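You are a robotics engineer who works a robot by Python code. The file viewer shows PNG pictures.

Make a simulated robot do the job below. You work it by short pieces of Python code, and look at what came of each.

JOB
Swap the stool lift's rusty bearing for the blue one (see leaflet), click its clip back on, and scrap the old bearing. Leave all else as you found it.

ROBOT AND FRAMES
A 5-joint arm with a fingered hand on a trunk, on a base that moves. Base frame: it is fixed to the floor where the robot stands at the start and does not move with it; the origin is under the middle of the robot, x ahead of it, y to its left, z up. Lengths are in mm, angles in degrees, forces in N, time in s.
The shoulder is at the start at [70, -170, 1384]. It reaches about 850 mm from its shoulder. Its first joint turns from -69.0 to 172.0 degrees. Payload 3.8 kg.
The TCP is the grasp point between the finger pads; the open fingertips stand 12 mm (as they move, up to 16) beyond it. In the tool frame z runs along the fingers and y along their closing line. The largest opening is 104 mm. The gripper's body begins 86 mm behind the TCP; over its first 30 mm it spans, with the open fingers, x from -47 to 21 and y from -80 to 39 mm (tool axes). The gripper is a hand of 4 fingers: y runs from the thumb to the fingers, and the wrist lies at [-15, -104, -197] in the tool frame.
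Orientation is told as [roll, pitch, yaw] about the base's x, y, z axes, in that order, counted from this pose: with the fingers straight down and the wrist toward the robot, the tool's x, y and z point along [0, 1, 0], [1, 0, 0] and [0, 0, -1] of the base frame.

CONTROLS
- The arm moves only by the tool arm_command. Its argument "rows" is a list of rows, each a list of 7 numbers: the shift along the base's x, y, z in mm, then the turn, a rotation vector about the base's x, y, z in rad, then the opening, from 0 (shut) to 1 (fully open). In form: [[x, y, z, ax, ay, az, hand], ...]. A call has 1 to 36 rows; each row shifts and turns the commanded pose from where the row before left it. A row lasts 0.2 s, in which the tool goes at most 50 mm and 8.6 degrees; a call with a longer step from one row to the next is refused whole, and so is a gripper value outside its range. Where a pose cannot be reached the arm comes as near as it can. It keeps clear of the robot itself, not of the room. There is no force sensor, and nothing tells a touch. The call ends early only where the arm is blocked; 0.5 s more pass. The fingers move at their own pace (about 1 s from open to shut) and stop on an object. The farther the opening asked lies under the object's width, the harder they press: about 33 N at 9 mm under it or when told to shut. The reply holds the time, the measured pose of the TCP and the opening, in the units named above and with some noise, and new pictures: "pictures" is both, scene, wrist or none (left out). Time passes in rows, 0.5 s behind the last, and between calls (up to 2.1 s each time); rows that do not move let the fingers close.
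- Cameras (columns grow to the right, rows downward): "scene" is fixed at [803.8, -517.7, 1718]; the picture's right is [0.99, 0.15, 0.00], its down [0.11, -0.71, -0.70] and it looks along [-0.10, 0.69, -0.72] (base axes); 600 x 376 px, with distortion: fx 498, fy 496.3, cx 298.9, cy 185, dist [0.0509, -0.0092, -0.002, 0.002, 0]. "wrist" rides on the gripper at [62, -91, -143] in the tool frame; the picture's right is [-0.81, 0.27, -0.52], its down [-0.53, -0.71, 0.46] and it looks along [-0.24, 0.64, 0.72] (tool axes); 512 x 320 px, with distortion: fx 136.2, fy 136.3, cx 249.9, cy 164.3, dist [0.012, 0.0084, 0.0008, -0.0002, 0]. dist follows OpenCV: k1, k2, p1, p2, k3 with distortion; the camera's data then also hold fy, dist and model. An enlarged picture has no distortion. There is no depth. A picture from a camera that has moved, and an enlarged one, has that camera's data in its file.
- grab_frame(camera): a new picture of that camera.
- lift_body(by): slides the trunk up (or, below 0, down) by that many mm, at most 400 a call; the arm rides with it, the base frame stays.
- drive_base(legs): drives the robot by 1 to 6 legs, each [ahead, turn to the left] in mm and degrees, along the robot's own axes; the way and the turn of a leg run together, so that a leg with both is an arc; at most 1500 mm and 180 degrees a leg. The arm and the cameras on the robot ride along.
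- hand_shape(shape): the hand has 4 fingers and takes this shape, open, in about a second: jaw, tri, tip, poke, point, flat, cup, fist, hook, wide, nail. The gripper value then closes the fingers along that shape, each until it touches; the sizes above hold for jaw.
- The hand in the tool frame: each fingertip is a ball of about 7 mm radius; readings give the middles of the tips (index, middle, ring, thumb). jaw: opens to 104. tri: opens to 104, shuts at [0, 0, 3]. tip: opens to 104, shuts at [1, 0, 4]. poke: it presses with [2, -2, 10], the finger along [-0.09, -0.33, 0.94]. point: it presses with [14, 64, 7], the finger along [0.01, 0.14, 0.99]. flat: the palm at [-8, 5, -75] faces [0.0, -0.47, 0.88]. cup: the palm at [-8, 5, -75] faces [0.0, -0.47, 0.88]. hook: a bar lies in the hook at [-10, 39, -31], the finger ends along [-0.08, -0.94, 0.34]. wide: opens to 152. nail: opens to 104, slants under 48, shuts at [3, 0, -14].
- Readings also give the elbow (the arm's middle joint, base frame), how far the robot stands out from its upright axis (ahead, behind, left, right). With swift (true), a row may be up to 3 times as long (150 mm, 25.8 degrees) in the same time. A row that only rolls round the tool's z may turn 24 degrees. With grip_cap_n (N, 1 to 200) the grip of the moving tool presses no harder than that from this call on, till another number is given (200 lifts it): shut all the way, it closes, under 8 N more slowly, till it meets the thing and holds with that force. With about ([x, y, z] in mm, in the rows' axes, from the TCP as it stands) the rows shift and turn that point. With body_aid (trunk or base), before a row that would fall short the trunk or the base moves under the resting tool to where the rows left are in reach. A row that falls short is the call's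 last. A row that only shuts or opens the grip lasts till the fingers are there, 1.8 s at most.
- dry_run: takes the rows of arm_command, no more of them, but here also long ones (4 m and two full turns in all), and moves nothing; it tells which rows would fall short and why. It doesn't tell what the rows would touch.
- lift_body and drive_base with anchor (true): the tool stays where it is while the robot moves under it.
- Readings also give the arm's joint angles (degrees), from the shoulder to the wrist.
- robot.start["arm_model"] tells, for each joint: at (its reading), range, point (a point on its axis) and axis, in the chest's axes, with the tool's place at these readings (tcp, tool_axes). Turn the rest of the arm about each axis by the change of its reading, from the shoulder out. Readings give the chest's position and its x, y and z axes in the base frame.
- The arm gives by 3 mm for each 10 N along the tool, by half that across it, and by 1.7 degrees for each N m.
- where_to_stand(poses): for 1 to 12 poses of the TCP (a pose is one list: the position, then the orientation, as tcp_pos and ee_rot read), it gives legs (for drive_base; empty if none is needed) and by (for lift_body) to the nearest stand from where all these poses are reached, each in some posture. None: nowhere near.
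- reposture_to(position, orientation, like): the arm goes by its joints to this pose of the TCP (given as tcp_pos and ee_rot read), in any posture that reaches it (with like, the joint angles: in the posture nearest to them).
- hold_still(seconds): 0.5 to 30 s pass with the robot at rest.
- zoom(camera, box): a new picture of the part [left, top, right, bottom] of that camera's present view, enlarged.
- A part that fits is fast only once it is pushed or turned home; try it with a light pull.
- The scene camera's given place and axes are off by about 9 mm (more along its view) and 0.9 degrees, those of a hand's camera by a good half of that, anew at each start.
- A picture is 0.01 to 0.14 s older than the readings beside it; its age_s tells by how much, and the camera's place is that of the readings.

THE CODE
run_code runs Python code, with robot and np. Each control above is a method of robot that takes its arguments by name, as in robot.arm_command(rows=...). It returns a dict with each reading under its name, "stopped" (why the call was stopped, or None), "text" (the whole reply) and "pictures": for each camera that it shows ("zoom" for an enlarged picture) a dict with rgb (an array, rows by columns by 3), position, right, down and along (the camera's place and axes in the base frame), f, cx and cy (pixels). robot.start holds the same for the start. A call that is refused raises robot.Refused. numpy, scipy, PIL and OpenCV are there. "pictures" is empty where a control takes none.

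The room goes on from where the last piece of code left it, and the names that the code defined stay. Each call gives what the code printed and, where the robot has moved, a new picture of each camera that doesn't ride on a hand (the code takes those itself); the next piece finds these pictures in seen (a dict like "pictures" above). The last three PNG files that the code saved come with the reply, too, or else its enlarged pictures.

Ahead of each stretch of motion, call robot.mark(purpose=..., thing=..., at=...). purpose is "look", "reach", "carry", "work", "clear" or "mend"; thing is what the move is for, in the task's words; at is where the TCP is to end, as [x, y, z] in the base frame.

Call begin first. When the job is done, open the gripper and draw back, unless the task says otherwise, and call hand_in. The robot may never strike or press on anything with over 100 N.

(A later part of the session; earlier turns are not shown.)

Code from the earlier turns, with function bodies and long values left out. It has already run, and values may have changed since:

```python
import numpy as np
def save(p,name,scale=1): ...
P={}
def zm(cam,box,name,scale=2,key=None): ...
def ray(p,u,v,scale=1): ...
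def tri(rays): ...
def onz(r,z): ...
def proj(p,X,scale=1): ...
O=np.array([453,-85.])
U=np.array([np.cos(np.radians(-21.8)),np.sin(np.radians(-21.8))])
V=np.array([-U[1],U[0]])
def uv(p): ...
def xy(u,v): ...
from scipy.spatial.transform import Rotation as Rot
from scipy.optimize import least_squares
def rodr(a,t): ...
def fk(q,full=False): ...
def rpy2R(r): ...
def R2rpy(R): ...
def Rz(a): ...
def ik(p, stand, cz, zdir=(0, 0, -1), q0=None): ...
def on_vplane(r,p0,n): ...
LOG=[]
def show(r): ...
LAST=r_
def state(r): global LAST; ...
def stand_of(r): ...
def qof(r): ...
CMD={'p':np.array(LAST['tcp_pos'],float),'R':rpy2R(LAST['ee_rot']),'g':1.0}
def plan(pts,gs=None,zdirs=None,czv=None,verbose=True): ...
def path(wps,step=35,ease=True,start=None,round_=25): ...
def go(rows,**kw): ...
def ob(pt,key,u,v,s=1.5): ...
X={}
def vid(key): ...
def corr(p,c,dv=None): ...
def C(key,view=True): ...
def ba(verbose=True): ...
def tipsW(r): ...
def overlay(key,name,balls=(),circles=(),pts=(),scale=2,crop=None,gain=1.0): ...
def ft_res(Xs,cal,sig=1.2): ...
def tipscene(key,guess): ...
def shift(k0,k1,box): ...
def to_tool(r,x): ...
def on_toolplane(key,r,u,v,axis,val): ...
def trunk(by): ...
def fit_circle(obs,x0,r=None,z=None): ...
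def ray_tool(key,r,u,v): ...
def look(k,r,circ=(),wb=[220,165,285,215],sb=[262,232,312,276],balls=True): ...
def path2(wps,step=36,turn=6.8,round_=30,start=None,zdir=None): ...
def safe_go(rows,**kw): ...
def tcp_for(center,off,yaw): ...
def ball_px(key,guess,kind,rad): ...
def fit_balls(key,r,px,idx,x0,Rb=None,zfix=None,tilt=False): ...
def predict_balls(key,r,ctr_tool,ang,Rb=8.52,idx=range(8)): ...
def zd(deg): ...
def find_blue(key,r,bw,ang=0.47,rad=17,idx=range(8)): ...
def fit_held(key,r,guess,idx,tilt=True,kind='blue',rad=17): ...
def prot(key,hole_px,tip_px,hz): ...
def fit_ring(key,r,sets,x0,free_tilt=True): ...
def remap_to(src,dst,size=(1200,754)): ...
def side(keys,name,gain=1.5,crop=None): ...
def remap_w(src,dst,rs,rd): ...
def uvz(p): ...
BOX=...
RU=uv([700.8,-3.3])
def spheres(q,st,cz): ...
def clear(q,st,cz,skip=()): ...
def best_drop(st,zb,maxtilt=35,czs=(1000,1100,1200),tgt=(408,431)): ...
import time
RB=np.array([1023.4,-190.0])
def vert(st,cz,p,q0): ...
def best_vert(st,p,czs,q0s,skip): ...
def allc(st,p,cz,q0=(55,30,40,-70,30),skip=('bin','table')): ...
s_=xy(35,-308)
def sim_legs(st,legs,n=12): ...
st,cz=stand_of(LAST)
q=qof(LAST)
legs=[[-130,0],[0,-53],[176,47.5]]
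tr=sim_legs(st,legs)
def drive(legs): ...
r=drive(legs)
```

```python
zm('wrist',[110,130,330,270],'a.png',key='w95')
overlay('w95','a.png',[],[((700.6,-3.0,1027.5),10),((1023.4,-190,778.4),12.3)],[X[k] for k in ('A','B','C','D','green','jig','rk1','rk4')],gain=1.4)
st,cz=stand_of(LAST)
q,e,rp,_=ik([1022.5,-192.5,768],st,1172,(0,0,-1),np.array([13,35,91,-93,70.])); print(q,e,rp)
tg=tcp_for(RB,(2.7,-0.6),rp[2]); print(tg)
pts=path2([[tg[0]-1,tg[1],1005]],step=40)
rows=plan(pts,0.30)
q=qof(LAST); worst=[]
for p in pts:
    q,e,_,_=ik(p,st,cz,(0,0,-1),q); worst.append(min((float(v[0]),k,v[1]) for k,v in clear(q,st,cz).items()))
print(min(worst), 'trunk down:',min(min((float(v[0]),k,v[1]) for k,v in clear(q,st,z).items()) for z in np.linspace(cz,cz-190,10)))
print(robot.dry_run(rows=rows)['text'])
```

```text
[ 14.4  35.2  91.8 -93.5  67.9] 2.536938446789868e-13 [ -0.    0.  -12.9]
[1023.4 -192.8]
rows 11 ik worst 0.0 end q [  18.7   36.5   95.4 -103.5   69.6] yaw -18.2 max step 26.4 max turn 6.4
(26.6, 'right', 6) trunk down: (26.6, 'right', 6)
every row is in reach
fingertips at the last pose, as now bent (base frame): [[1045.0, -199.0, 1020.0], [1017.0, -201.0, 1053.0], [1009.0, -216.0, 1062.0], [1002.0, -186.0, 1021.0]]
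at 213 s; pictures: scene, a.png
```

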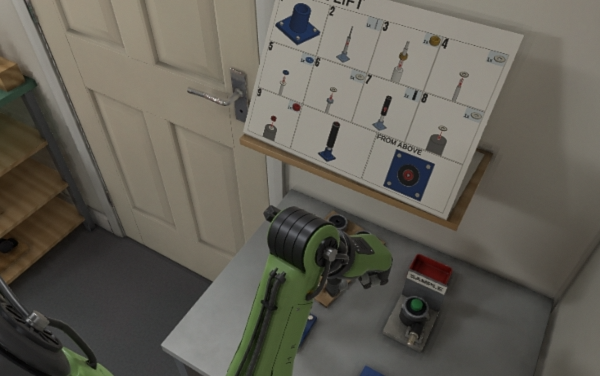

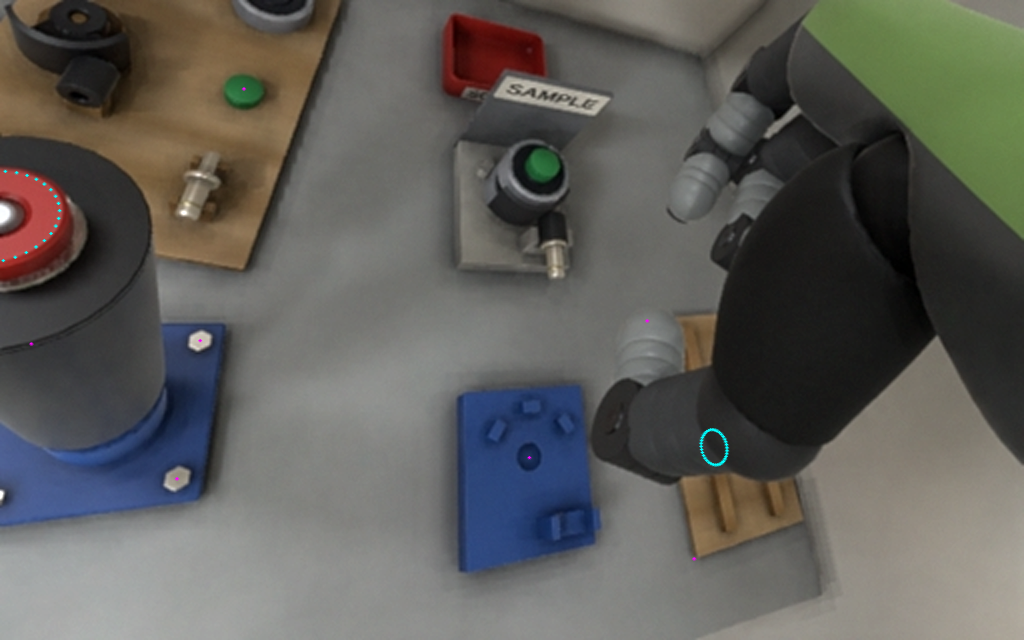

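```python
r=go(rows)
r=trunk(-190)
b=np.array(r['tcp_pos'])-CMD['p']; print('bias',b)
t2=tg-b[:2]
pts=[[t2[0]-0.5,t2[1],806],[t2[0],t2[1],792],[t2[0],t2[1],781],[t2[0],t2[1],776]]
r=go(plan(pts,0.30))
zm('wrist',[225,160,290,215],'a.png',key='w96')
overlay('w96','a.png',[(a,7) for a in tipsW(r)[[0,3]]],[((1023.4,-190,778.4),12.3)],gain=1.4)
```

```text
cmd [1022.4 -192.8 1005. ] [ -0.   -0.  -18.2] | meas [1025.8, -194.6, 1006.5] [0.0, -0.1, -18.4] w 30.4 chest z 1361.4 t 216.1 stopped None
tips [[1.7, 22.3, -13.0], [-8.5, -3.9, -46.9], [-24.9, -6.6, -55.8], [0.8, -22.5, -15.3]] ["joints allow a turn about the tool's z of: [0.0, 0.0]"]
trunk -190 cmd [1022.4 -192.8  815. ] meas [1026.0, -195.9, 815.4] [0.0, -0.2, -18.4] chest [367.6, -385.1, 1172.8] [-624.0, 316.0] t 218.8 None
bias [ 3.6 -3.1  0.4]
rows 4 ik worst 0.0 end q [ 14.9  35.1  92.9 -94.7  67.3] yaw -12.5 max step 14.0 max turn 2.4
cmd [1019.8 -189.6  776. ] [ -0.    0.  -12.5] | meas [1023.5, -192.3, 776.6] [-0.1, 0.0, -12.9] w 30.4 chest z 1172.8 t 220.1 stopped None
tips [[1.7, 22.3, -13.0], [-8.5, -3.9, -46.9], [-24.9, -6.6, -55.8], [0.8, -22.5, -15.3]] ["joints allow a turn about the tool's z of: [0.0, 0.0]"]
at 220 s; pictures: scene, a.png
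```

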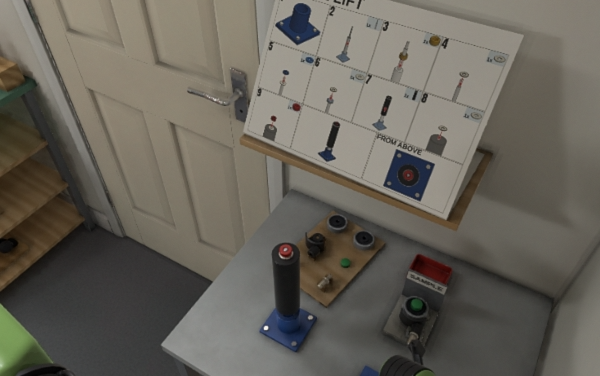

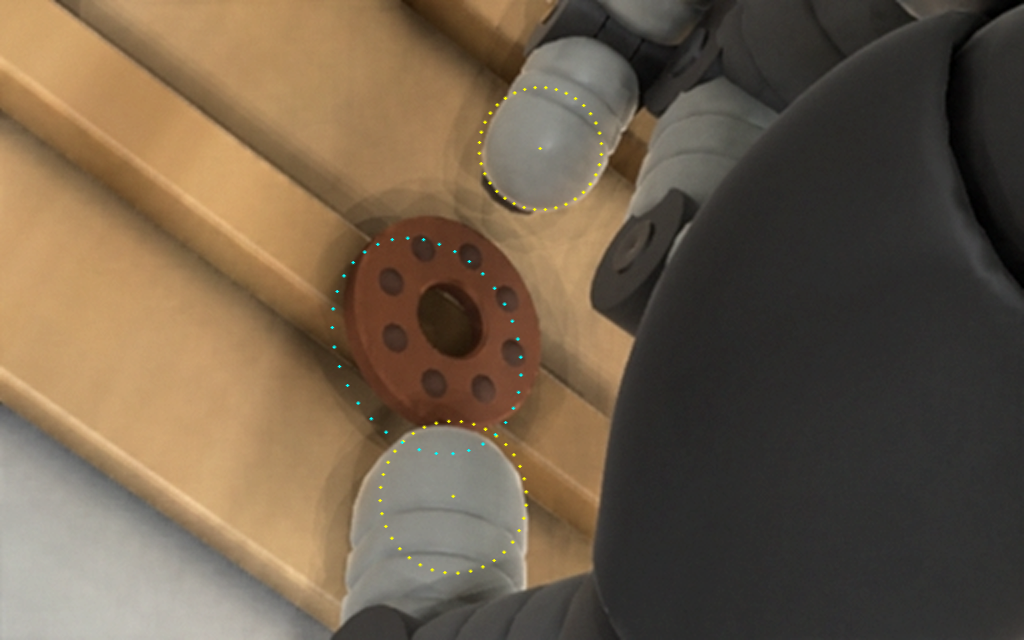

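```python
for zz in (777.5,778.4,779.5):
    a=onz(ray(C('w96'),450,320,2),zz); print(a,to_tool(r,a))
rim=[(356,300),(362,258),(390,228),(430,216),(480,236),(520,280),(540,345),(530,395),(505,422),(375,375)]
print(fit_ring('w96',r,[(rim,0.3,12.2)],[2,2,-2,0,0],False))
for p in [(0,57),(170,180),(330,295)]: print('rail near top',uv(onz(ray(C('w96'),*p,2),774.2)[:2]))
for p in [(60,0),(365,232),(610,418)]: print('rail far top',uv(onz(ray(C('w96'),*p,2),774.2)[:2]))
```

```text
[1027.4 -192.9  777.5] [ 0.3  3.9 -0.9]
[1026.9 -192.4  778.4] [ 0.7  3.3 -1.8]
[1026.3 -191.7  779.5] [ 1.2  2.6 -2.9]
(array([ 1.9,  1.2, -4.9]), array([ 0., -0.]), np.float64(0.3204988387454346))
rail near top [564.8 169.8]
rail near top [566.3 147.6]
rail near top [568.  125.7]
rail far top [575.4 169.2]
rail far top [577.7 126. ]
rail far top [579.7  88.4]
at 220 s; pictures: none, as the robot has not moved
```

```python
Rt=rpy2R(r['ee_rot']); d=Rt@np.array([-1.4,2.6,0]); p0=CMD['p'].copy()
pts=[p0+d*0.8+[0,0,-3.5],p0+d+[0,0,-6.5],p0+d+[0,0,-8]]
r=go(plan(pts,[0.30,0.30,0.30]),grip_cap_n=4)
zm('wrist',[235,160,290,205],'a.png',key='w97')
overlay('w97','a.png',[(a,7) for a in tipsW(r)[[0,3]]],[],gain=1.4)
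```

```text
rows 3 ik worst 0.0 end q [ 14.4  35.   91.8 -93.1  67.5] yaw -12.3 max step 4.2 max turn 0.2
cmd [1022.  -191.6  768. ] [ -0.    0.  -12.3] | meas [1024.8, -193.4, 768.8] [-0.1, -0.1, -12.4] w 30.4 chest z 1172.8 t 221.0 stopped None
tips [[1.7, 22.3, -13.0], [-8.5, -3.9, -46.9], [-24.9, -6.6, -55.8], [0.8, -22.5, -15.3]] ["joints allow a turn about the tool's z of: [0.0, 0.0]"]
at 221 s; pictures: scene, a.png
```

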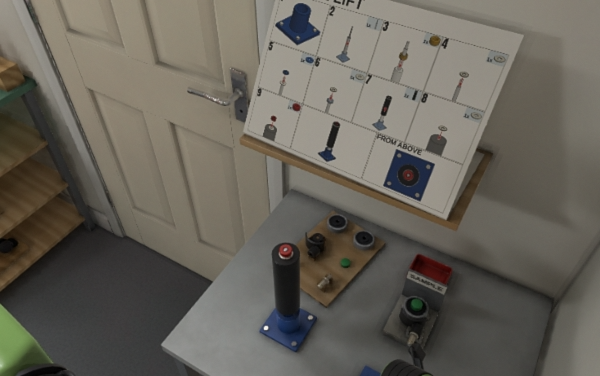

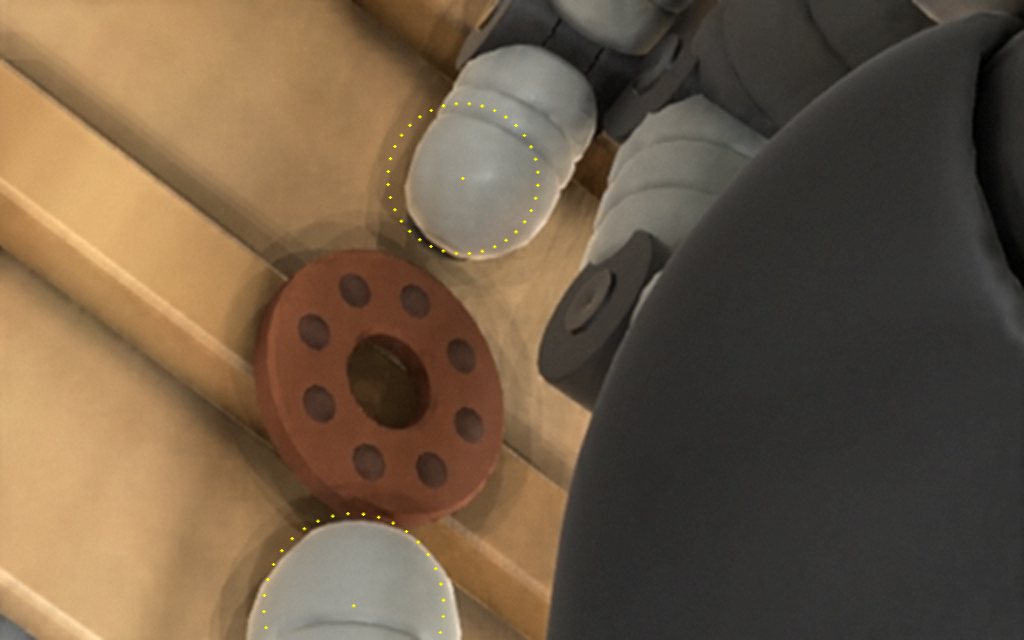

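```python
rim=[(267,355),(278,300),(310,262),(355,250),(420,272),(470,325),(502,400),(495,460),(465,502),(290,435),(335,490)]
print(fit_ring('w97',r,[(rim,0.3,12.2)],[2,2,-10,0,0],False), to_tool(r,onz(ray(C('w97'),389,380,2),778.4)))
r=go([[0,0,0,0,0,0,0.06],[0,0,0,0,0,0,0.06]],grip_cap_n=4)
zm('wrist',[235,160,290,205],'a.png',key='w98')
overlay('w98','a.png',[],[],gain=1.4)
```

```text
(array([  1.3,   0.5, -10.3]), array([ 0., -0.]), np.float64(0.3943467721627698)) [ 1.   1.  -9.6]
cmd [1022.  -191.6  768. ] [ -0.    0.  -12.3] | meas [1024.4, -193.5, 769.3] [0.0, -0.1, -12.4] w 19.4 chest z 1172.8 t 222.3 stopped None
tips [[3.6, 16.9, -13.6], [-7.6, -3.5, -53.6], [-25.2, -6.0, -61.8], [3.2, -17.6, -14.5]] ["joints allow a turn about the tool's z of: [0.0, 0.0]"]
at 222 s; pictures: scene, a.png
```

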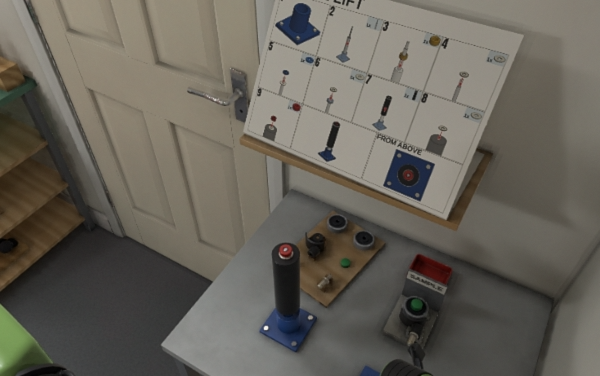

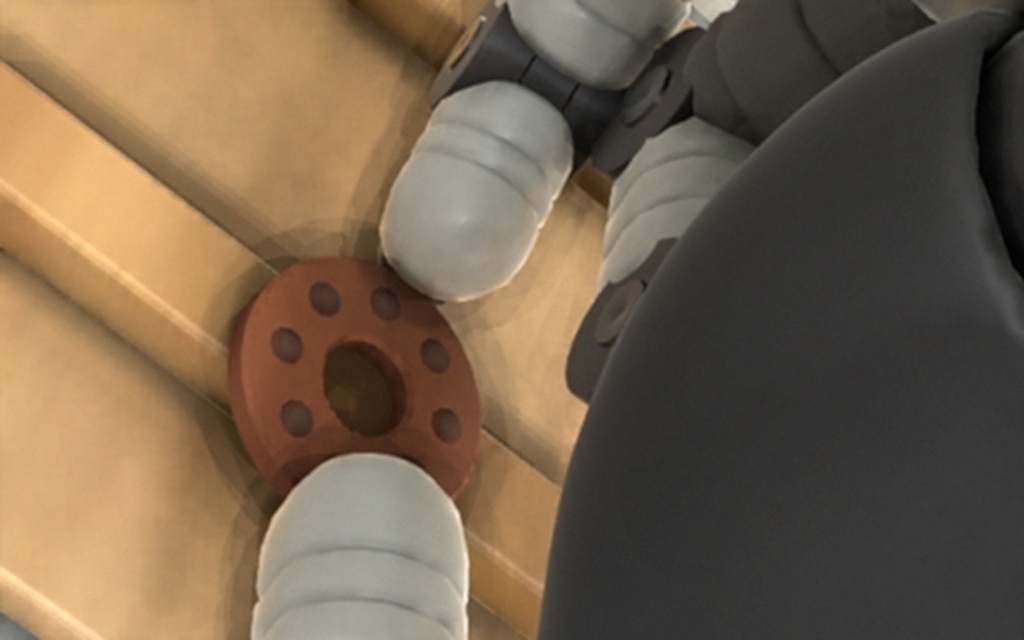

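```python
BOX.pop('casters',None); BOX['castL']=(40,180,230,480,760,832); BOX['castR']=(180,290,230,480,760,802)
LO=np.array([b[0::2] for b in BOX.values()],float); HI=np.array([b[1::2] for b in BOX.values()],float); BN=list(BOX)
def dists(q,st,cz):
    S,t,R=spheres(q,st,cz); p=np.c_[(S[:,:2]-O)@U,(S[:,:2]-O)@V,S[:,2]]
    d=np.maximum(LO[None]-p[:,None],p[:,None]-HI[None])
    D=np.linalg.norm(np.maximum(d,0),axis=2)+np.minimum(d.max(2),0)-S[:,3:4]
    dr=np.linalg.norm(p[:,:2]-RU,axis=1)-25; dz=p[:,2]-1029
    L=np.hypot(np.maximum(dr,0),np.maximum(dz,0))+np.minimum(np.maximum(dr,dz),0)-S[:,3]
    return np.c_[D,L],t,R
NM=BN+['lift']
def worst(q,st,cz):
    D,t,R=dists(q,st,cz); i=np.unravel_index(D.argmin(),D.shape); return round(float(D[i]),1),NM[i[1]],int(i[0])
st1,cz=stand_of(LAST)
def plan_entry(hd2,N=9,zend=803):
    st2=[st1[0],st1[1],hd2]
    qe,e,rp=vert(st2,cz,np.r_[xy(405,431),zend],np.array([44,35,50,-70,42.]))
    qa,e,rp=vert(st1,cz,np.r_[RB,800],qof(LAST))
    q1,_,_,_=ik(np.r_[xy(430,180),900],st2,cz,(0.2,0.2,-0.95),np.array([25,35,95,-80,50.]))
    x0=np.concatenate([q1+(qe-q1)*s for s in np.linspace(0,1,N+1)[:-1]])
    def res(x):
        Q=np.vstack([x.reshape(-1,5),qe]); out=[]
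        def pen(q,st,m): 
            D,t,R=dists(q,st,cz); out.append(np.maximum(0,m-D).max(0)*1.0); return t,R
        T=[]
        for i,q in enumerate(Q):
            m=35-12*min(1,i/(N-3)); t,R=pen(q,st2,m); T.append(np.r_[t,150*R[:,2],100*R[:,1]])
            if i<N: pen((q+Q[i+1])/2,st2,m)
        for h in np.linspace(st1[2],hd2,4)[:-1]: pen(Q[0],[st1[0],st1[1],h],35)
        for s in (0.5,): pen(qa+(Q[0]-qa)*s,st1,25)
        T=np.array(T); out+= [0.12*np.diff(T,axis=0).ravel(),0.15*np.diff(T,2,axis=0).ravel(),0.25*np.diff(Q,axis=0).ravel(),0.15*(Q[0]-qa),np.maximum(0,np.abs(Q[:,3])-108),np.maximum(0,28-Q[:,2])]
        return np.concatenate(out)
    s=least_squares(res,x0,max_nfev=40,diff_step=1e-3)
    Q=np.vstack([s.x.reshape(-1,5),qe])
    for q in Q:
        D,t,R=dists(q,st2,cz); print(q.round(),uvz(t),R2rpy(R).round(),worst(q,st2,cz))
    for h in np.linspace(st1[2],hd2,5): print('turn',round(h),uvz(dists(Q[0],[st1[0],st1[1],h],cz)[1]),worst(Q[0],[st1[0],st1[1],h],cz))
    return Q,qa
t0=time.time(); Qp,qa=plan_entry(82); print(time.time()-t0)
```

```text
[  18.   45.  114. -103.   64.] [375.4 291.9 937. ] [  5. -16.  16.] (34.7, 'lift', 20)
[ 17.  45. 112. -98.  64.] [376.8 305.3 932.5] [  6. -17.  18.] (33.1, 'shelf', 14)
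[ 18.  44. 108. -93.  62.] [375.2 323.4 924.4] [  7. -18.  20.] (31.2, 'lift', 20)
[ 20.  42. 103. -87.  60.] [372.7 346.7 914.7] [  8. -17.  22.] (29.2, 'brk2', 14)
[ 23.  40.  97. -82.  57.] [370.  370.9 901.8] [  9. -17.  24.] (27.8, 'shelf', 18)
[ 25.  37.  89. -75.  54.] [370.6 393.2 882.3] [  9. -16.  26.] (25.5, 'sign', 0)
[ 28.  35.  81. -70.  50.] [373.8 412.1 857.2] [  8. -14.  28.] (24.9, 'shelf', 19)
[ 33.  33.  71. -67.  47.] [377.9 428.8 835.8] [  7. -11.  28.] (22.9, 'sign', 3)
[ 41.  32.  58. -66.  42.] [387.1 438.6 820.4] [ 4. -5. 27.] (22.6, 'shelf', 19)
[ 46.  32.  47. -67.  37.] [405. 431. 803.] [ 0. -0. 27.] (18.3, 'sign', 3)
turn 60 [574.7 121.1 937. ] (34.2, 'right', 6)
turn 66 [531.2 170.7 937. ] (78.9, 'right', 6)
turn 71 [483.2 216.  937. ] (86.7, 'sample', 1)
turn 77 [431.1 256.5 937. ] (57.6, 'shelf', 8)
turn 82 [375.4 291.9 937. ] (34.7, 'lift', 20)
27.561264038085938
at 222 s; pictures: none, as the robot has not moved
```

```python
def rows_from(poses,gs):
    p=CMD['p'].copy(); R=CMD['R'].copy(); rows=[]
    for i,(t,Rn) in enumerate(poses):
        g=gs if np.isscalar(gs) else gs[i]
        rows.append([*map(float,t-p),*map(float,Rot.from_matrix(Rn@R.T).as_rotvec()),float(g)]); p=t; R=Rn
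    print('rows',len(rows),'max step',max(np.linalg.norm(a[:3]) for a in rows).round(1),'max turn',np.degrees(max(np.linalg.norm(a[3:6]) for a in rows)).round(1))
    return rows
def pose(q,st,cz):
    t,R=fk(q); Rb=Rz(st[2]); return Rb@t+[st[0],st[1],cz],Rb@R
robot.mark(purpose='carry',thing='rusty bearing, into the scrap bin',at=[*map(float,xy(405,431)),803.0])
bias=np.array(LAST['tcp_pos'])-CMD['p']; bias[2]=0.5; print(bias)
p0=np.array(LAST['tcp_pos']); tE,RE=pose(Qp[0],st1,cz)
poses=[]; q=qof(LAST)
for z in (773,781,792,810,836,866,896,921,933,937):
    s=np.clip((z-792)/(937-792),0,1); zd=(1-s)*np.array([0,0,-1.])+s*RE[:,2]; zd/=np.linalg.norm(zd)
    p=np.r_[p0[:2]+(tE[:2]-p0[:2])*s*s,z]
    q,e,_,_=ik(p,st1,cz,zd,q); t,R=pose(q,st1,cz); poses.append((t-bias,R)); print(q.round(),round(e,1),worst(q,st1,cz))
rows=rows_from(poses,0.06)
r=safe_go(rows)
zm('wrist',[235,160,290,205],'a.png',key='w99')
```

```text
[ 2.4 -1.9  0.5]
[ 15.  35.  92. -94.  68.] 0.0 (0.0, 'rack', 4)
[ 16.  36.  92. -96.  69.] 0.0 (8.0, 'rack', 4)
[ 17.  36.  93. -98.  69.] 0.0 (19.0, 'rack', 4)
[  16.   37.   97. -100.   69.] 0.0 (26.0, 'right', 6)
[  16.   39.  101. -101.   69.] 0.0 (27.7, 'right', 6)
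[  16.   41.  106. -102.   68.] 0.0 (29.7, 'right', 6)
[  16.   43.  110. -103.   67.] 0.0 (31.7, 'right', 6)
[  17.   45.  112. -103.   65.] 0.0 (33.2, 'right', 6)
[  17.   45.  113. -103.   65.] 0.0 (33.9, 'right', 6)
[  18.   45.  114. -103.   64.] 0.0 (34.2, 'right', 6)
rows 10 max step 30.1 max turn 4.2
cmd [1029.1 -184.1  936.5] [  5.3 -16.   -6. ] | meas [1032.6, -185.8, 937.1] [5.4, -15.9, -6.2] w 17.5 chest z 1172.8 t 224.7 stopped None
tips [[3.4, 15.9, -13.9], [-7.9, -2.7, -54.6], [-24.1, -5.6, -63.3], [2.8, -17.7, -15.3]] ["joints allow a turn about the tool's z of: [0.0, 0.0]"]
at 225 s; pictures: scene, a.png
```

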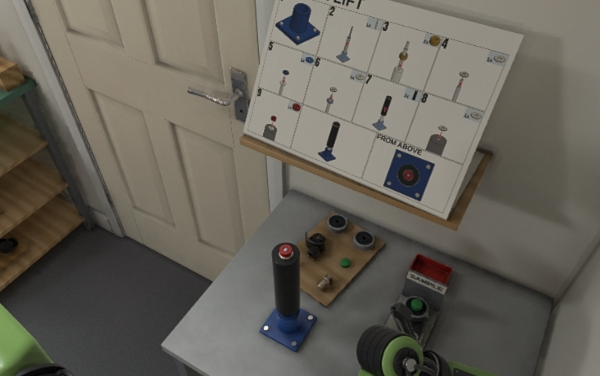

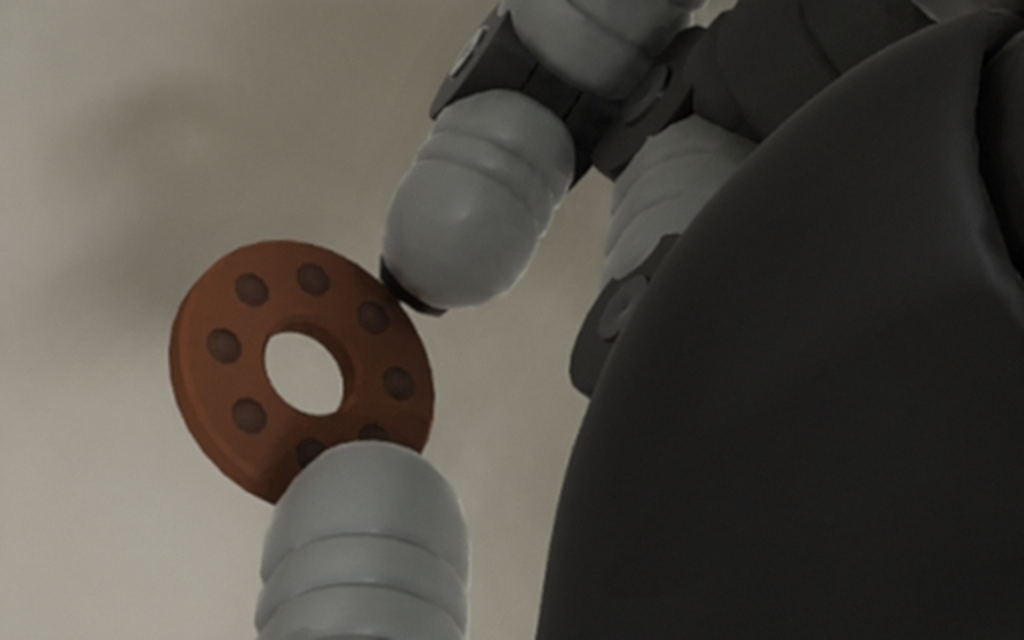

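```python
zm('wrist',[235,160,290,205],'a.png',key='w100')
print(shift('w99','w100',[200,260,420,430]))
rim=[(181,350),(192,295),(225,255),(275,240),(340,255),(400,305),(433,385),(425,440),(205,430),(250,480)]
print(fit_ring('w99',r,[(rim,0.3,12.2)],[2,2,-10,0,0],True),fit_ring('w99',r,[(rim,0.3,12.2)],[2,2,-10,0,0],False))
rim=[(241,365),(252,305),(285,268),(330,256),(400,280),(450,335),(480,410),(475,460),(262,440)]
print(fit_ring('w98',LOG[-2],[(rim,0.3,12.2)],[2,2,-10,0,0],False))
for k in ('w36','w37','w38','w39','w56','w57','w58'): print(k,uvz(P[k]['position']),round(P[k]['f']))
side(['w100','w56'],'b.png',1.4)
```

```text
(0, 0, 1.0)
(array([ 8.8, -1.6, -9.8]), array([-4.2,  0. ]), np.float64(0.12228657737682802)) (array([  9.8,  -3.7, -12.8]), array([-0., -0.]), np.float64(0.3108983383245576))
(array([  4. ,  -0.4, -10. ]), array([ 0., -0.]), np.float64(0.36528333937637036))
w36 [233.1  25.7 897.2] 874
w37 [232.5  27.5 927.9] 874
w38 [ 112.8  102.4 1144. ] 874
w39 [ 112.9  102.6 1144.3] 874
w56 [ 112.3  104.  1187.3] 874
w57 [234.3  24.2 904.5] 874
w58 [235.   23.9 897. ] 874
at 225 s; pictures: a.png
```

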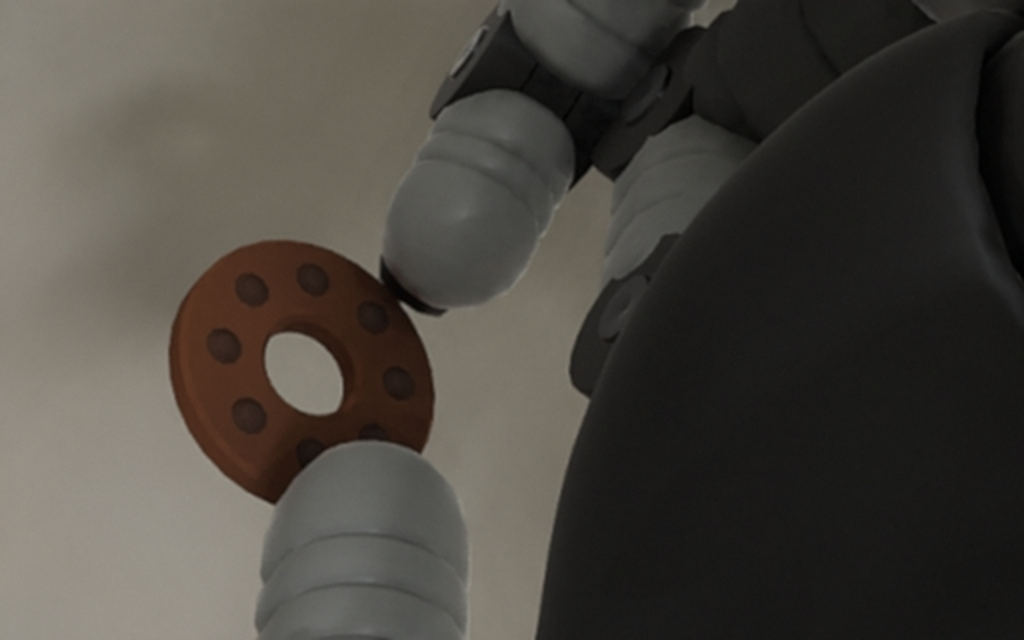

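```python
r=state(robot.hold_still(seconds=1.5)); print(r['t'],r['gripper_width'],r['fingertips'])
zm('wrist',[235,160,290,205],'a.png',key='w101')
print(shift('w99','w101',[200,260,420,430]))
a=P['w99']['rgb'].astype(float); b=P['w101']['rgb'].astype(float)
def cen(a):
    m=(a[...,0]>1.45*a[...,1])&(a[...,0]>1.6*a[...,2]); ys,xs=np.nonzero(m); return xs.mean()*2,ys.mean()*2,m.sum()
print(cen(a),cen(P['w100']['rgb'].astype(float)),cen(b))
```

```text
226.2 17.5 [[3.4, 15.9, -13.9], [-7.9, -2.7, -54.6], [-24.1, -5.6, -63.3], [2.8, -17.7, -15.3]]
(0, 0, 1.0)
(np.float64(291.9928636966052), np.float64(360.8985625446019), np.int64(9809)) (np.float64(292.4262557534521), np.float64(360.6275765459276), np.int64(9994)) (np.float64(292.356568903174), np.float64(360.7756126958618), np.int64(9956))
at 226 s; pictures: scene, a.png
```

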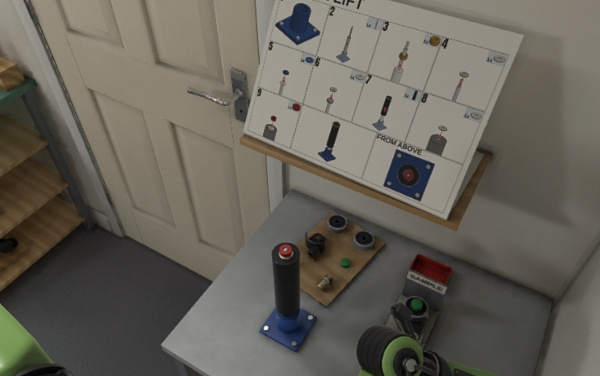

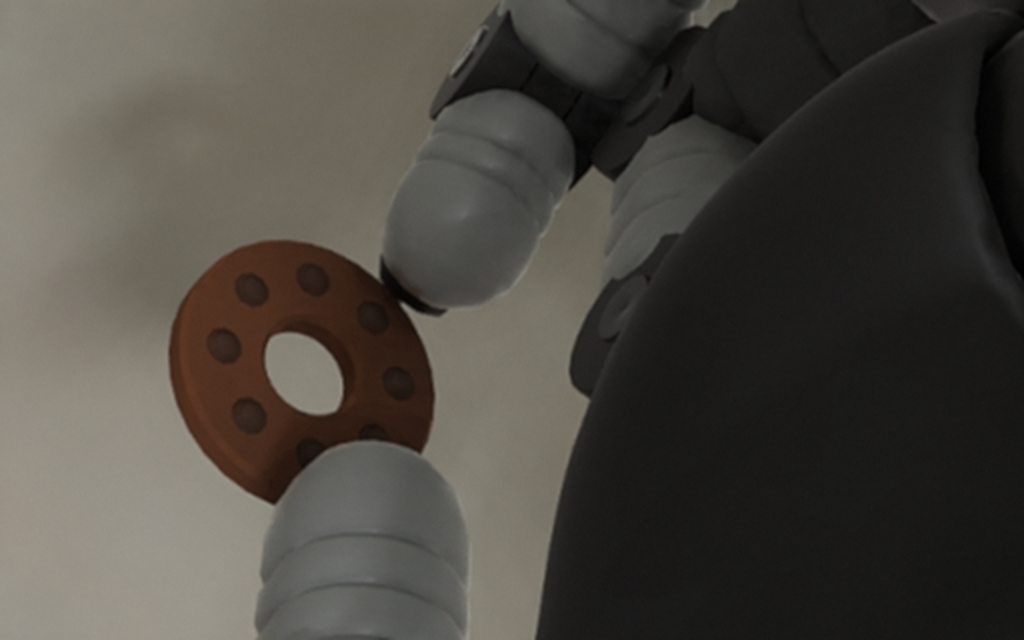

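```python
r=drive([[0,21.3]])
st2,cz=stand_of(r); print(worst(qof(r),st2,cz),r['robot x, y, heading'])
zm('wrist',[150,130,330,260],'a.png',key='w102')
marks=[np.r_[xy(u,v),z] for u,v,z in [(370.6,462.3,786),(449.2,464.8,785),(368.7,396,785),(378.5,349.4,875.7),(460.9,349.8,875.7)]]
overlay('w102','a.png',[],[],marks,gain=1.6)
zm('scene',[330,170,490,330],'b.png',key='s102')
S,_,_=spheres(qof(r),st2,cz)
overlay('s102','b.png',[(s[:3],s[3]) for s in S[[0,1,3,6,14,15,16,18,19,20,22,24]]],[],marks,gain=1.6)
```

```text
stand [ 367.9 -384.8   81.4] [  32.3 -310. ] cmd [911.3  42.4 936.5] [  5.3 -16.   15.2] meas [915.3, 41.8, 937.7] [5.4, -15.9, 14.9] w 18.0 t 227.9 None
(36.4, 'shelf', 8) [366.7, -383.7, 81.5]
at 228 s; pictures: scene, a.png, b.png
```

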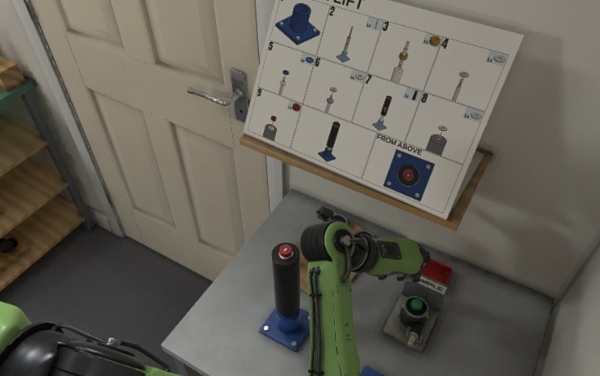

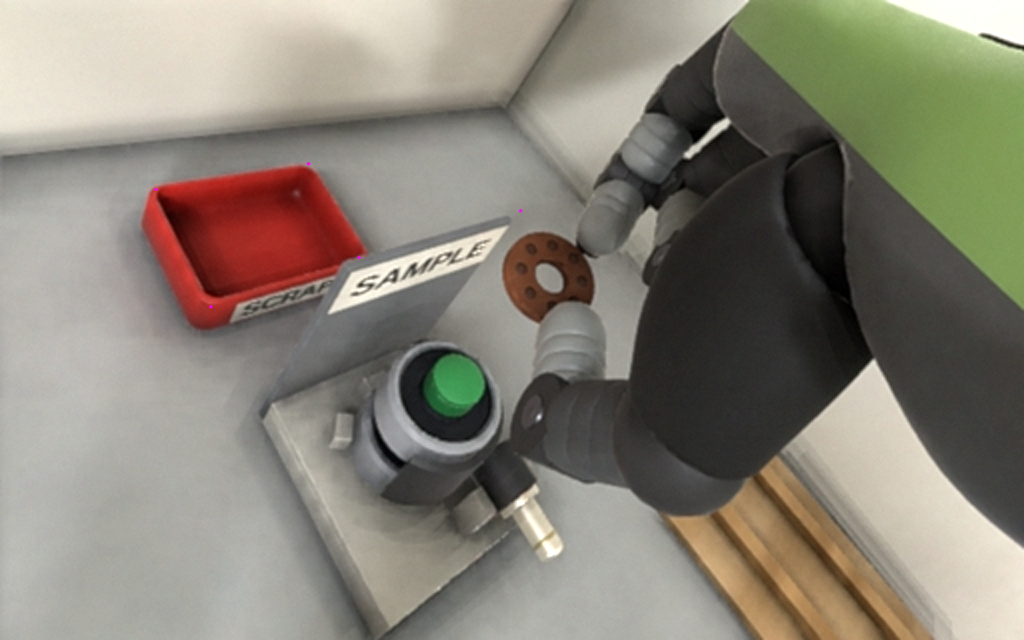

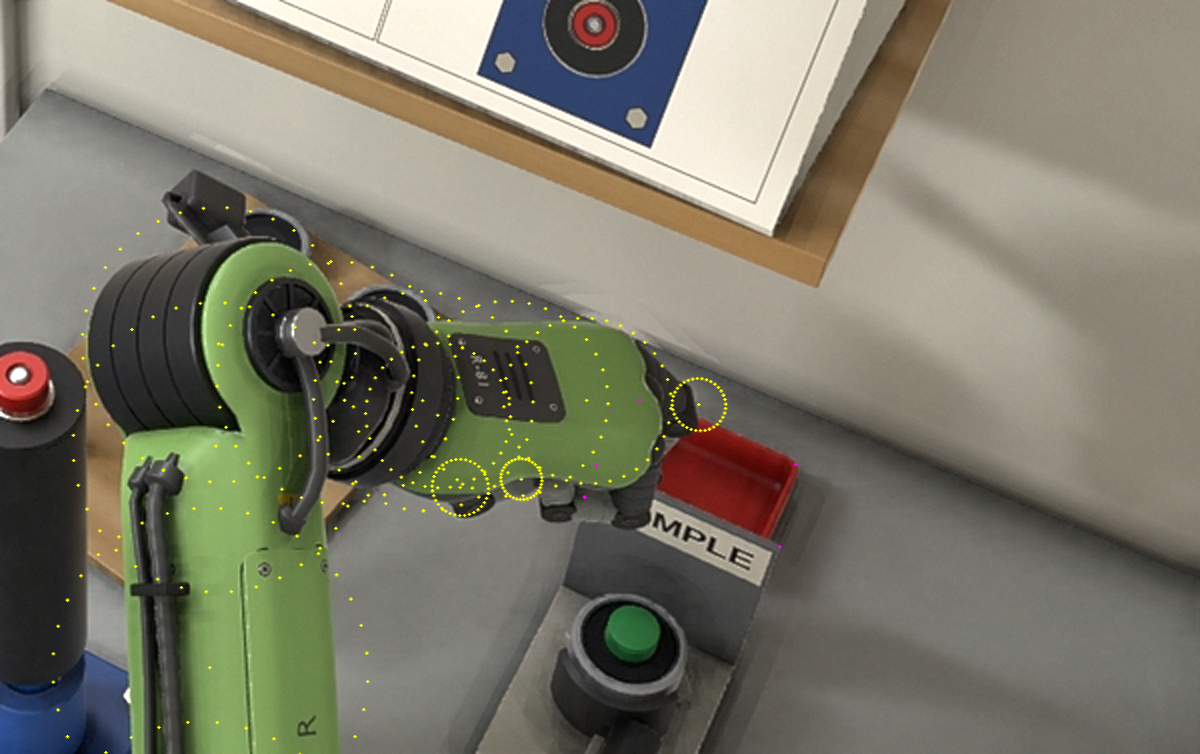

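```python
x,e=tri([ray(C('w102'),346,261,2),ray(C('s91'),315,327,2)]); print('sign TL',uvz(x),e)
x,e=tri([ray(C('w102'),510,219,2),ray(C('s91'),847,563,2)]); print('sign TR',uvz(x),e)
# keep the planned tool path, solve it for the stand reached
Pw=[pose(q,[st1[0],st1[1],82],cz) for q in Qp]
b=np.array(r['tcp_pos'])-CMD['p']; print('bias',b)
q=qof(r); poses=[]; Qs=[]
for i,(t,R) in enumerate(Pw[1:9]):
    s=(i+1)/8; t=t+np.r_[(xy(4,-1)-O)*s+(xy(4,-3)-O)*(1-s),0]
    q,e,_,_=ik(t,st2,cz,R[:,2],q); tt,RR=pose(q,st2,cz); poses.append((tt-b,RR)); Qs.append(q); print(q.round(),round(e,1),uvz(tt),worst(q,st2,cz))
rows=rows_from(poses,0.06)
print(robot.dry_run(rows=rows)['text'])
```

```text
sign TL [378.1 353.1 869.8] [np.float64(0.5582996308392029), np.float64(0.5582996308392902)]
sign TR [460.5 352.3 869.6] [np.float64(1.6729369295984788), np.float64(1.6729369295984888)]
bias [ 4.  -0.6  1.2]
[ 17.  45. 112. -98.  64.] 0.0 [380.8 302.5 932.5] (34.8, 'shelf', 14)
[ 18.  44. 108. -93.  62.] 0.0 [379.2 320.9 924.4] (29.5, 'brk2', 8)
[ 20.  42. 103. -87.  59.] 0.0 [376.7 344.4 914.7] (27.7, 'brk2', 14)
[ 23.  39.  97. -82.  56.] 0.0 [374.  368.9 901.8] (29.1, 'shelf', 18)
[ 26.  37.  89. -75.  53.] 0.0 [374.6 391.4 882.3] (22.0, 'sign', 0)
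[ 28.  35.  81. -69.  50.] 0.0 [377.8 410.6 857.2] (23.0, 'sign', 2)
[ 33.  33.  70. -66.  46.] 0.0 [381.9 427.5 835.8] (19.8, 'sign', 3)
[ 41.  31.  57. -66.  41.] 0.0 [391.1 437.6 820.4] (22.3, 'sign', 3)
rows 8 max step 31.8 max turn 6.4
every row is in reach
fingertips at the last pose, as now bent (base frame): [[989.0, 184.0, 836.0], [975.0, 161.0, 874.0], [980.0, 144.0, 881.0], [960.0, 169.0, 834.0]]
at 228 s; pictures: scene
```

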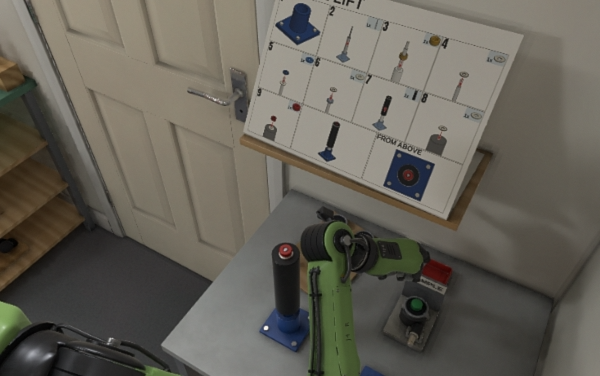

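```python
from scipy.interpolate import CubicSpline
Qall=np.vstack([qof(r)]+Qs); cs=CubicSpline(np.arange(len(Qall)),Qall)
ss=[0.6,1.5,2.4,3.2,3.9,4.6,5.3,6.0,6.7,7.3,7.75,8.0]
poses=[]
for s in ss:
    t,R=pose(cs(s),st2,cz); poses.append((t-b,R))
print(min(worst(cs(s),st2,cz) for s in np.linspace(0,8,40)))
rows=rows_from(poses,0.06)
r=safe_go(rows)
print(worst(qof(r),st2,cz),uvz(np.array(r['tcp_pos'])))
zm('wrist',[195,140,315,240],'a.png',key='w103')
overlay('w103','a.png',[],[],marks[:3],gain=1.6)
zm('scene',[370,210,480,320],'b.png',key='s103'); overlay('s103','b.png',gain=1.7)
```

```text
(19.6, 'sign', 3)
rows 12 max step 22.2 max turn 3.0
cmd [974.6 176.6 819.2] [ 3.9 -5.5 27.5] | meas [976.9, 175.9, 820.3] [4.1, -5.5, 27.2] w 16.3 chest z 1172.8 t 231.5 stopped None
tips [[2.9, 14.7, -14.5], [-7.9, -2.7, -54.6], [-24.1, -5.6, -63.3], [2.4, -17.9, -14.0]] ["joints allow a turn about the tool's z of: [0.0, 0.0]"]
(21.8, 'shelf', 19) [389.5 436.8 820.3]
at 232 s; pictures: scene, a.png, b.png
```

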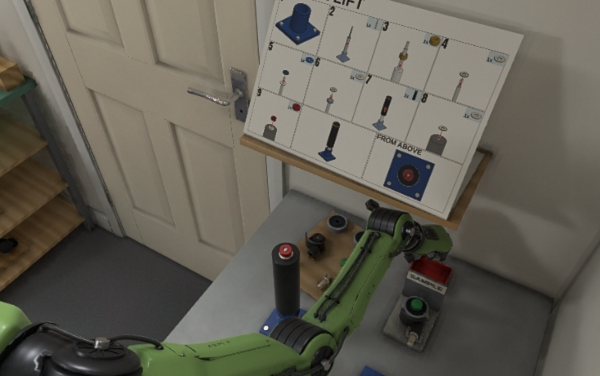

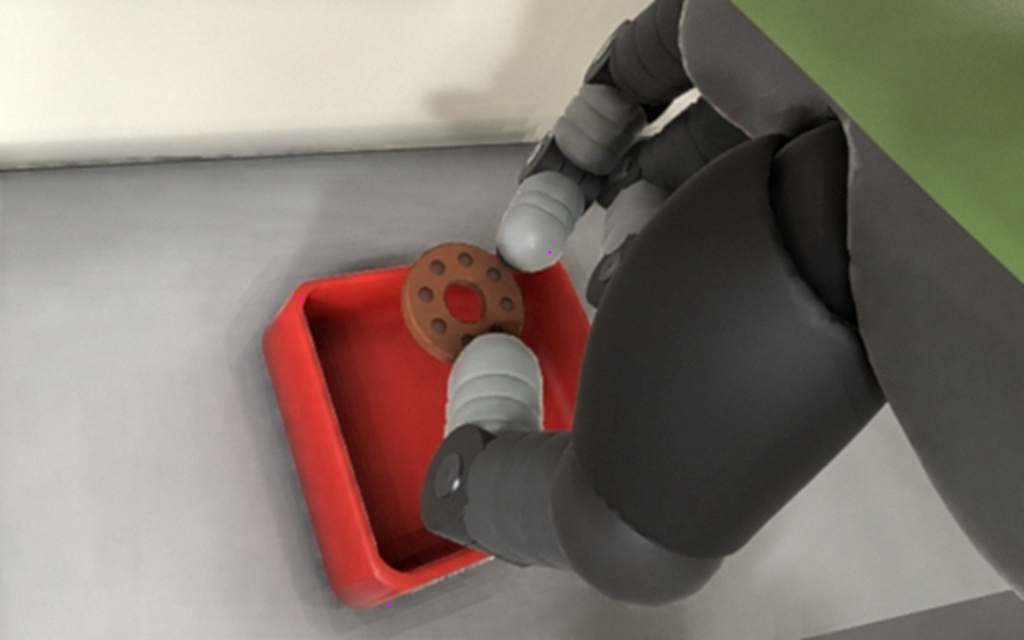

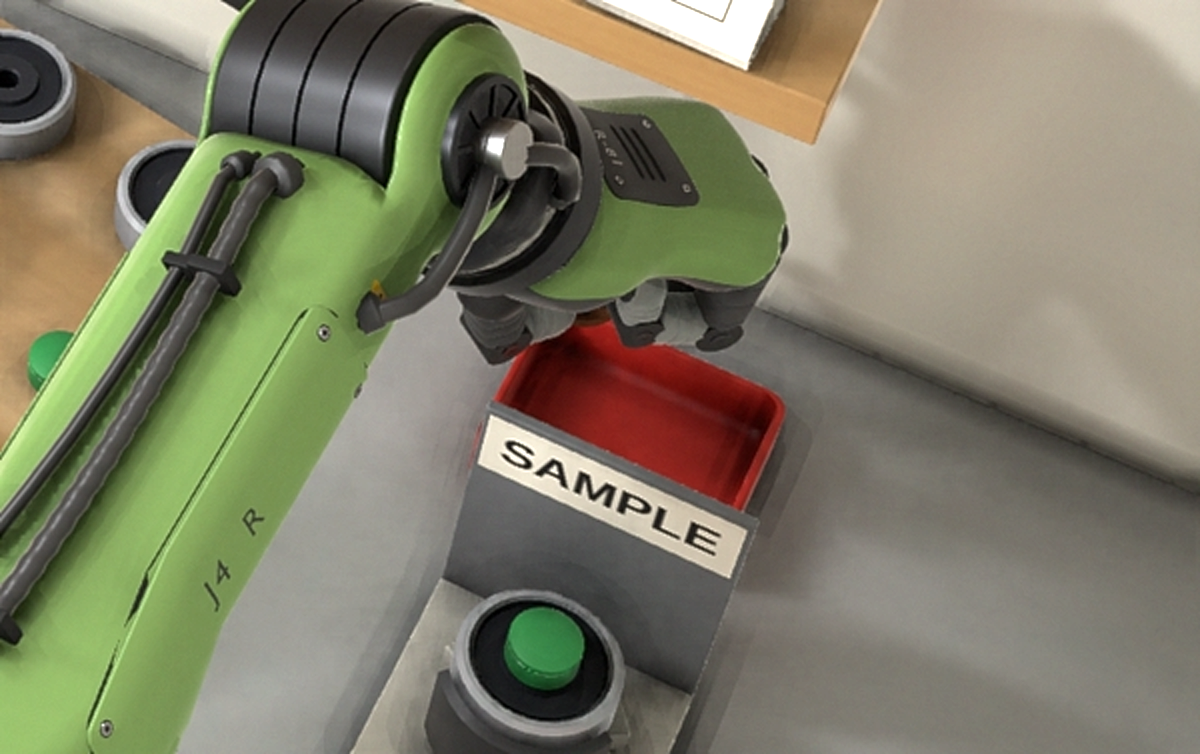

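```python
print([uvz(onz(ray(C('w103'),*p,2),785.5)) for p in [(303,290),(390,583),(556,250)]])
BOX['sign']=(378,461,348,357,760,871); LO=np.array([b[0::2] for b in BOX.values()],float); HI=np.array([b[1::2] for b in BOX.values()],float)
b=np.array(r['tcp_pos'])-CMD['p']; q=qof(r); R0_=rpy2R(r['ee_rot']); t0_=np.array(r['tcp_pos']); tE=np.r_[xy(411,431),797]
poses=[]; Qin=[q]
for s in (0.2,0.5,0.8,1.0):
    zd=(1-s)*R0_[:,2]+s*np.array([0,0,-1.]); zd/=np.linalg.norm(zd)
    q,e,_,_=ik(t0_+(tE-t0_)*s,st2,cz,zd,q); t,R=pose(q,st2,cz); poses.append((t-b,R)); Qin.append(q)
    print(q.round(),round(e,1),worst(q,st2,cz),'bearing',uvz(t+R@[9.5,-1.6,-8]),[(k,float(v[0])) for k,v in sorted(clear(q,st2,cz).items(),key=lambda kv:kv[1][0])[:4]])
rows=rows_from(poses,0.06)
print(robot.dry_run(rows=rows)['text'])
```

```text
[array([371.7, 464.7, 785.5]), array([370.2, 399.5, 785.5]), array([451.5, 464.8, 785.5])]
[ 42.  31.  56. -66.  41.] 0.0 (21.8, 'sign', 3) bearing [385.6 439.9 824. ] [('sign', 21.8), ('shelf', 24.9), ('back', 31.6), ('bin', 35.3)]
[ 43.  31.  52. -66.  39.] 0.0 (19.1, 'sign', 3) bearing [392.  438.5 816.9] [('sign', 19.1), ('shelf', 28.0), ('bin', 28.8), ('back', 32.1)]
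[ 45.  31.  48. -65.  38.] 0.0 (17.8, 'sign', 3) bearing [398.5 437.  809.8] [('sign', 17.8), ('bin', 22.0), ('shelf', 31.0), ('sample', 32.4)]
[ 47.  31.  44. -64.  36.] 0.0 (17.0, 'bin', 4) bearing [402.8 436.  805. ] [('bin', 17.0), ('sign', 17.8), ('sample', 31.0), ('shelf', 32.1)]
rows 4 max step 9.7 max turn 2.1
every row is in reach
fingertips at the last pose, as now bent (base frame): [[1007.0, 171.0, 811.0], [996.0, 153.0, 852.0], [1001.0, 137.0, 860.0], [979.0, 156.0, 811.0]]
at 232 s; pictures: scene
```

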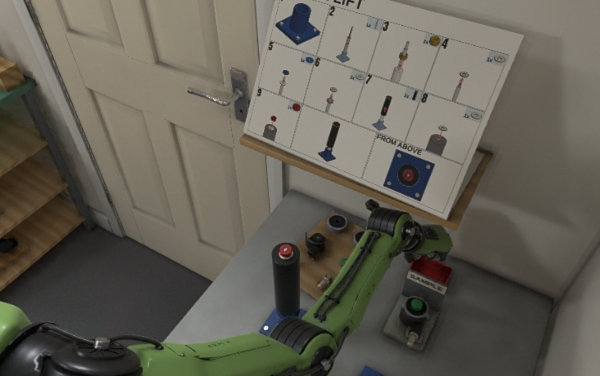

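```python
q,e,_,_=ik(np.r_[xy(413,431),790],st2,cz,(0,0,-1),q); t,R=pose(q,st2,cz); poses.append((t-b,R)); Qin.append(q)
print(q.round(),e,[(k,float(v[0])) for k,v in sorted(clear(q,st2,cz).items(),key=lambda kv:kv[1][0])[:4]])
rows=rows_from(poses,0.06)
r=safe_go(rows)
print(uvz(np.array(r['tcp_pos'])+rpy2R(r['ee_rot'])@[9.5,-1.6,-8]))
zm('wrist',[195,140,315,240],'a.png',key='w104')
overlay('w104','a.png',[],[],marks[:3],gain=1.6)
```

```text
[ 47.  31.  43. -63.  36.] 2.817950600959581e-12 [('bin', 10.0), ('sign', 12.7), ('sample', 28.0), ('back', 32.5)]
rows 5 max step 9.7 max turn 2.1
cmd [994.2 162.5 788.9] [ 0.  -0.  27.2] | meas [997.1, 162.5, 791.7] [0.2, 0.1, 26.8] w 16.5 chest z 1172.8 t 232.9 stopped None
tips [[3.1, 16.3, -12.9], [-7.9, -2.7, -54.6], [-24.1, -5.6, -63.3], [3.4, -17.6, -14.8]] ["joints allow a turn about the tool's z of: [0.0, 0.0]"]
[405.1 436.9 799.7]
at 233 s; pictures: scene, a.png
```

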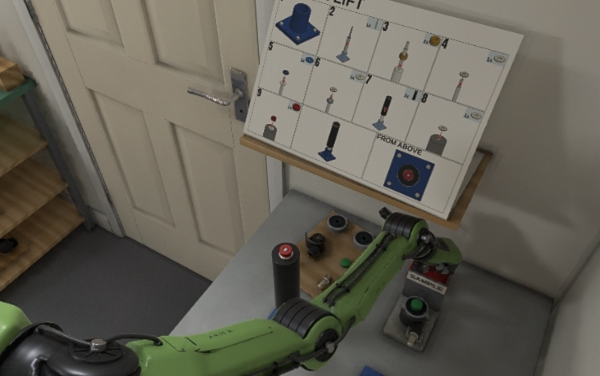

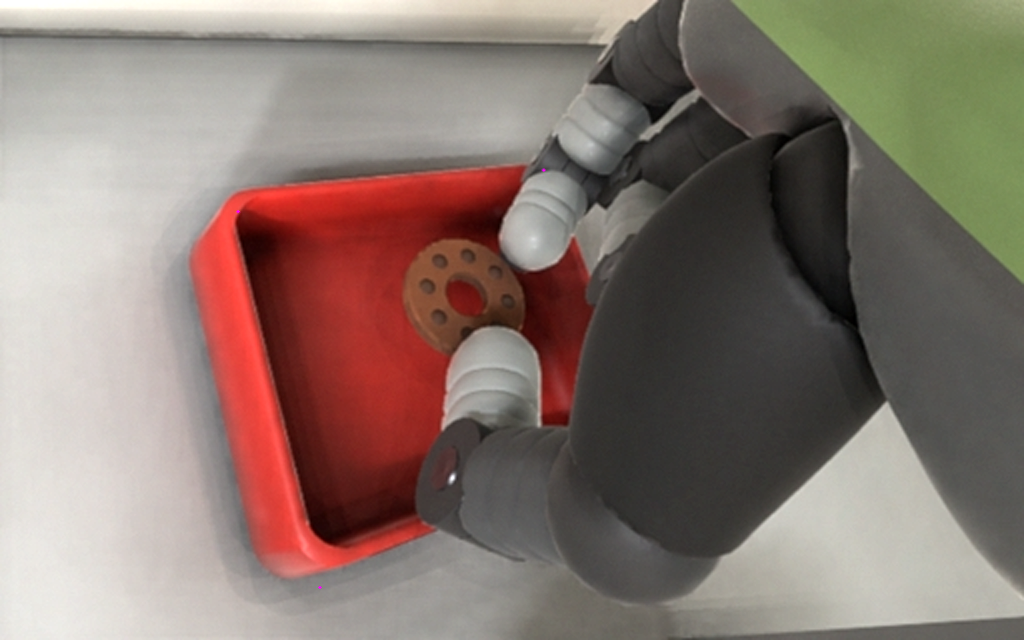

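```python
robot.mark(purpose='clear',thing='rusty bearing in the scrap bin',at=[*map(float,xy(400,150)),960.0])
r=go([[0,0,0,0,0,0,0.30]])
zm('wrist',[195,140,315,240],'a.png',key='w105')
overlay('w105','a.png',[],[],[],gain=1.6)
```

```text
cmd [994.2 162.5 788.9] [ 0.  -0.  27.2] | meas [996.8, 162.2, 791.7] [0.1, 0.1, 26.8] w 29.4 chest z 1172.8 t 234.0 stopped None
tips [[1.3, 21.8, -13.3], [-7.8, -3.6, -47.9], [-25.4, -7.3, -56.9], [2.5, -23.1, -14.4]] ["joints allow a turn about the tool's z of: [0.0, 0.0]"]
at 234 s; pictures: scene, a.png
```

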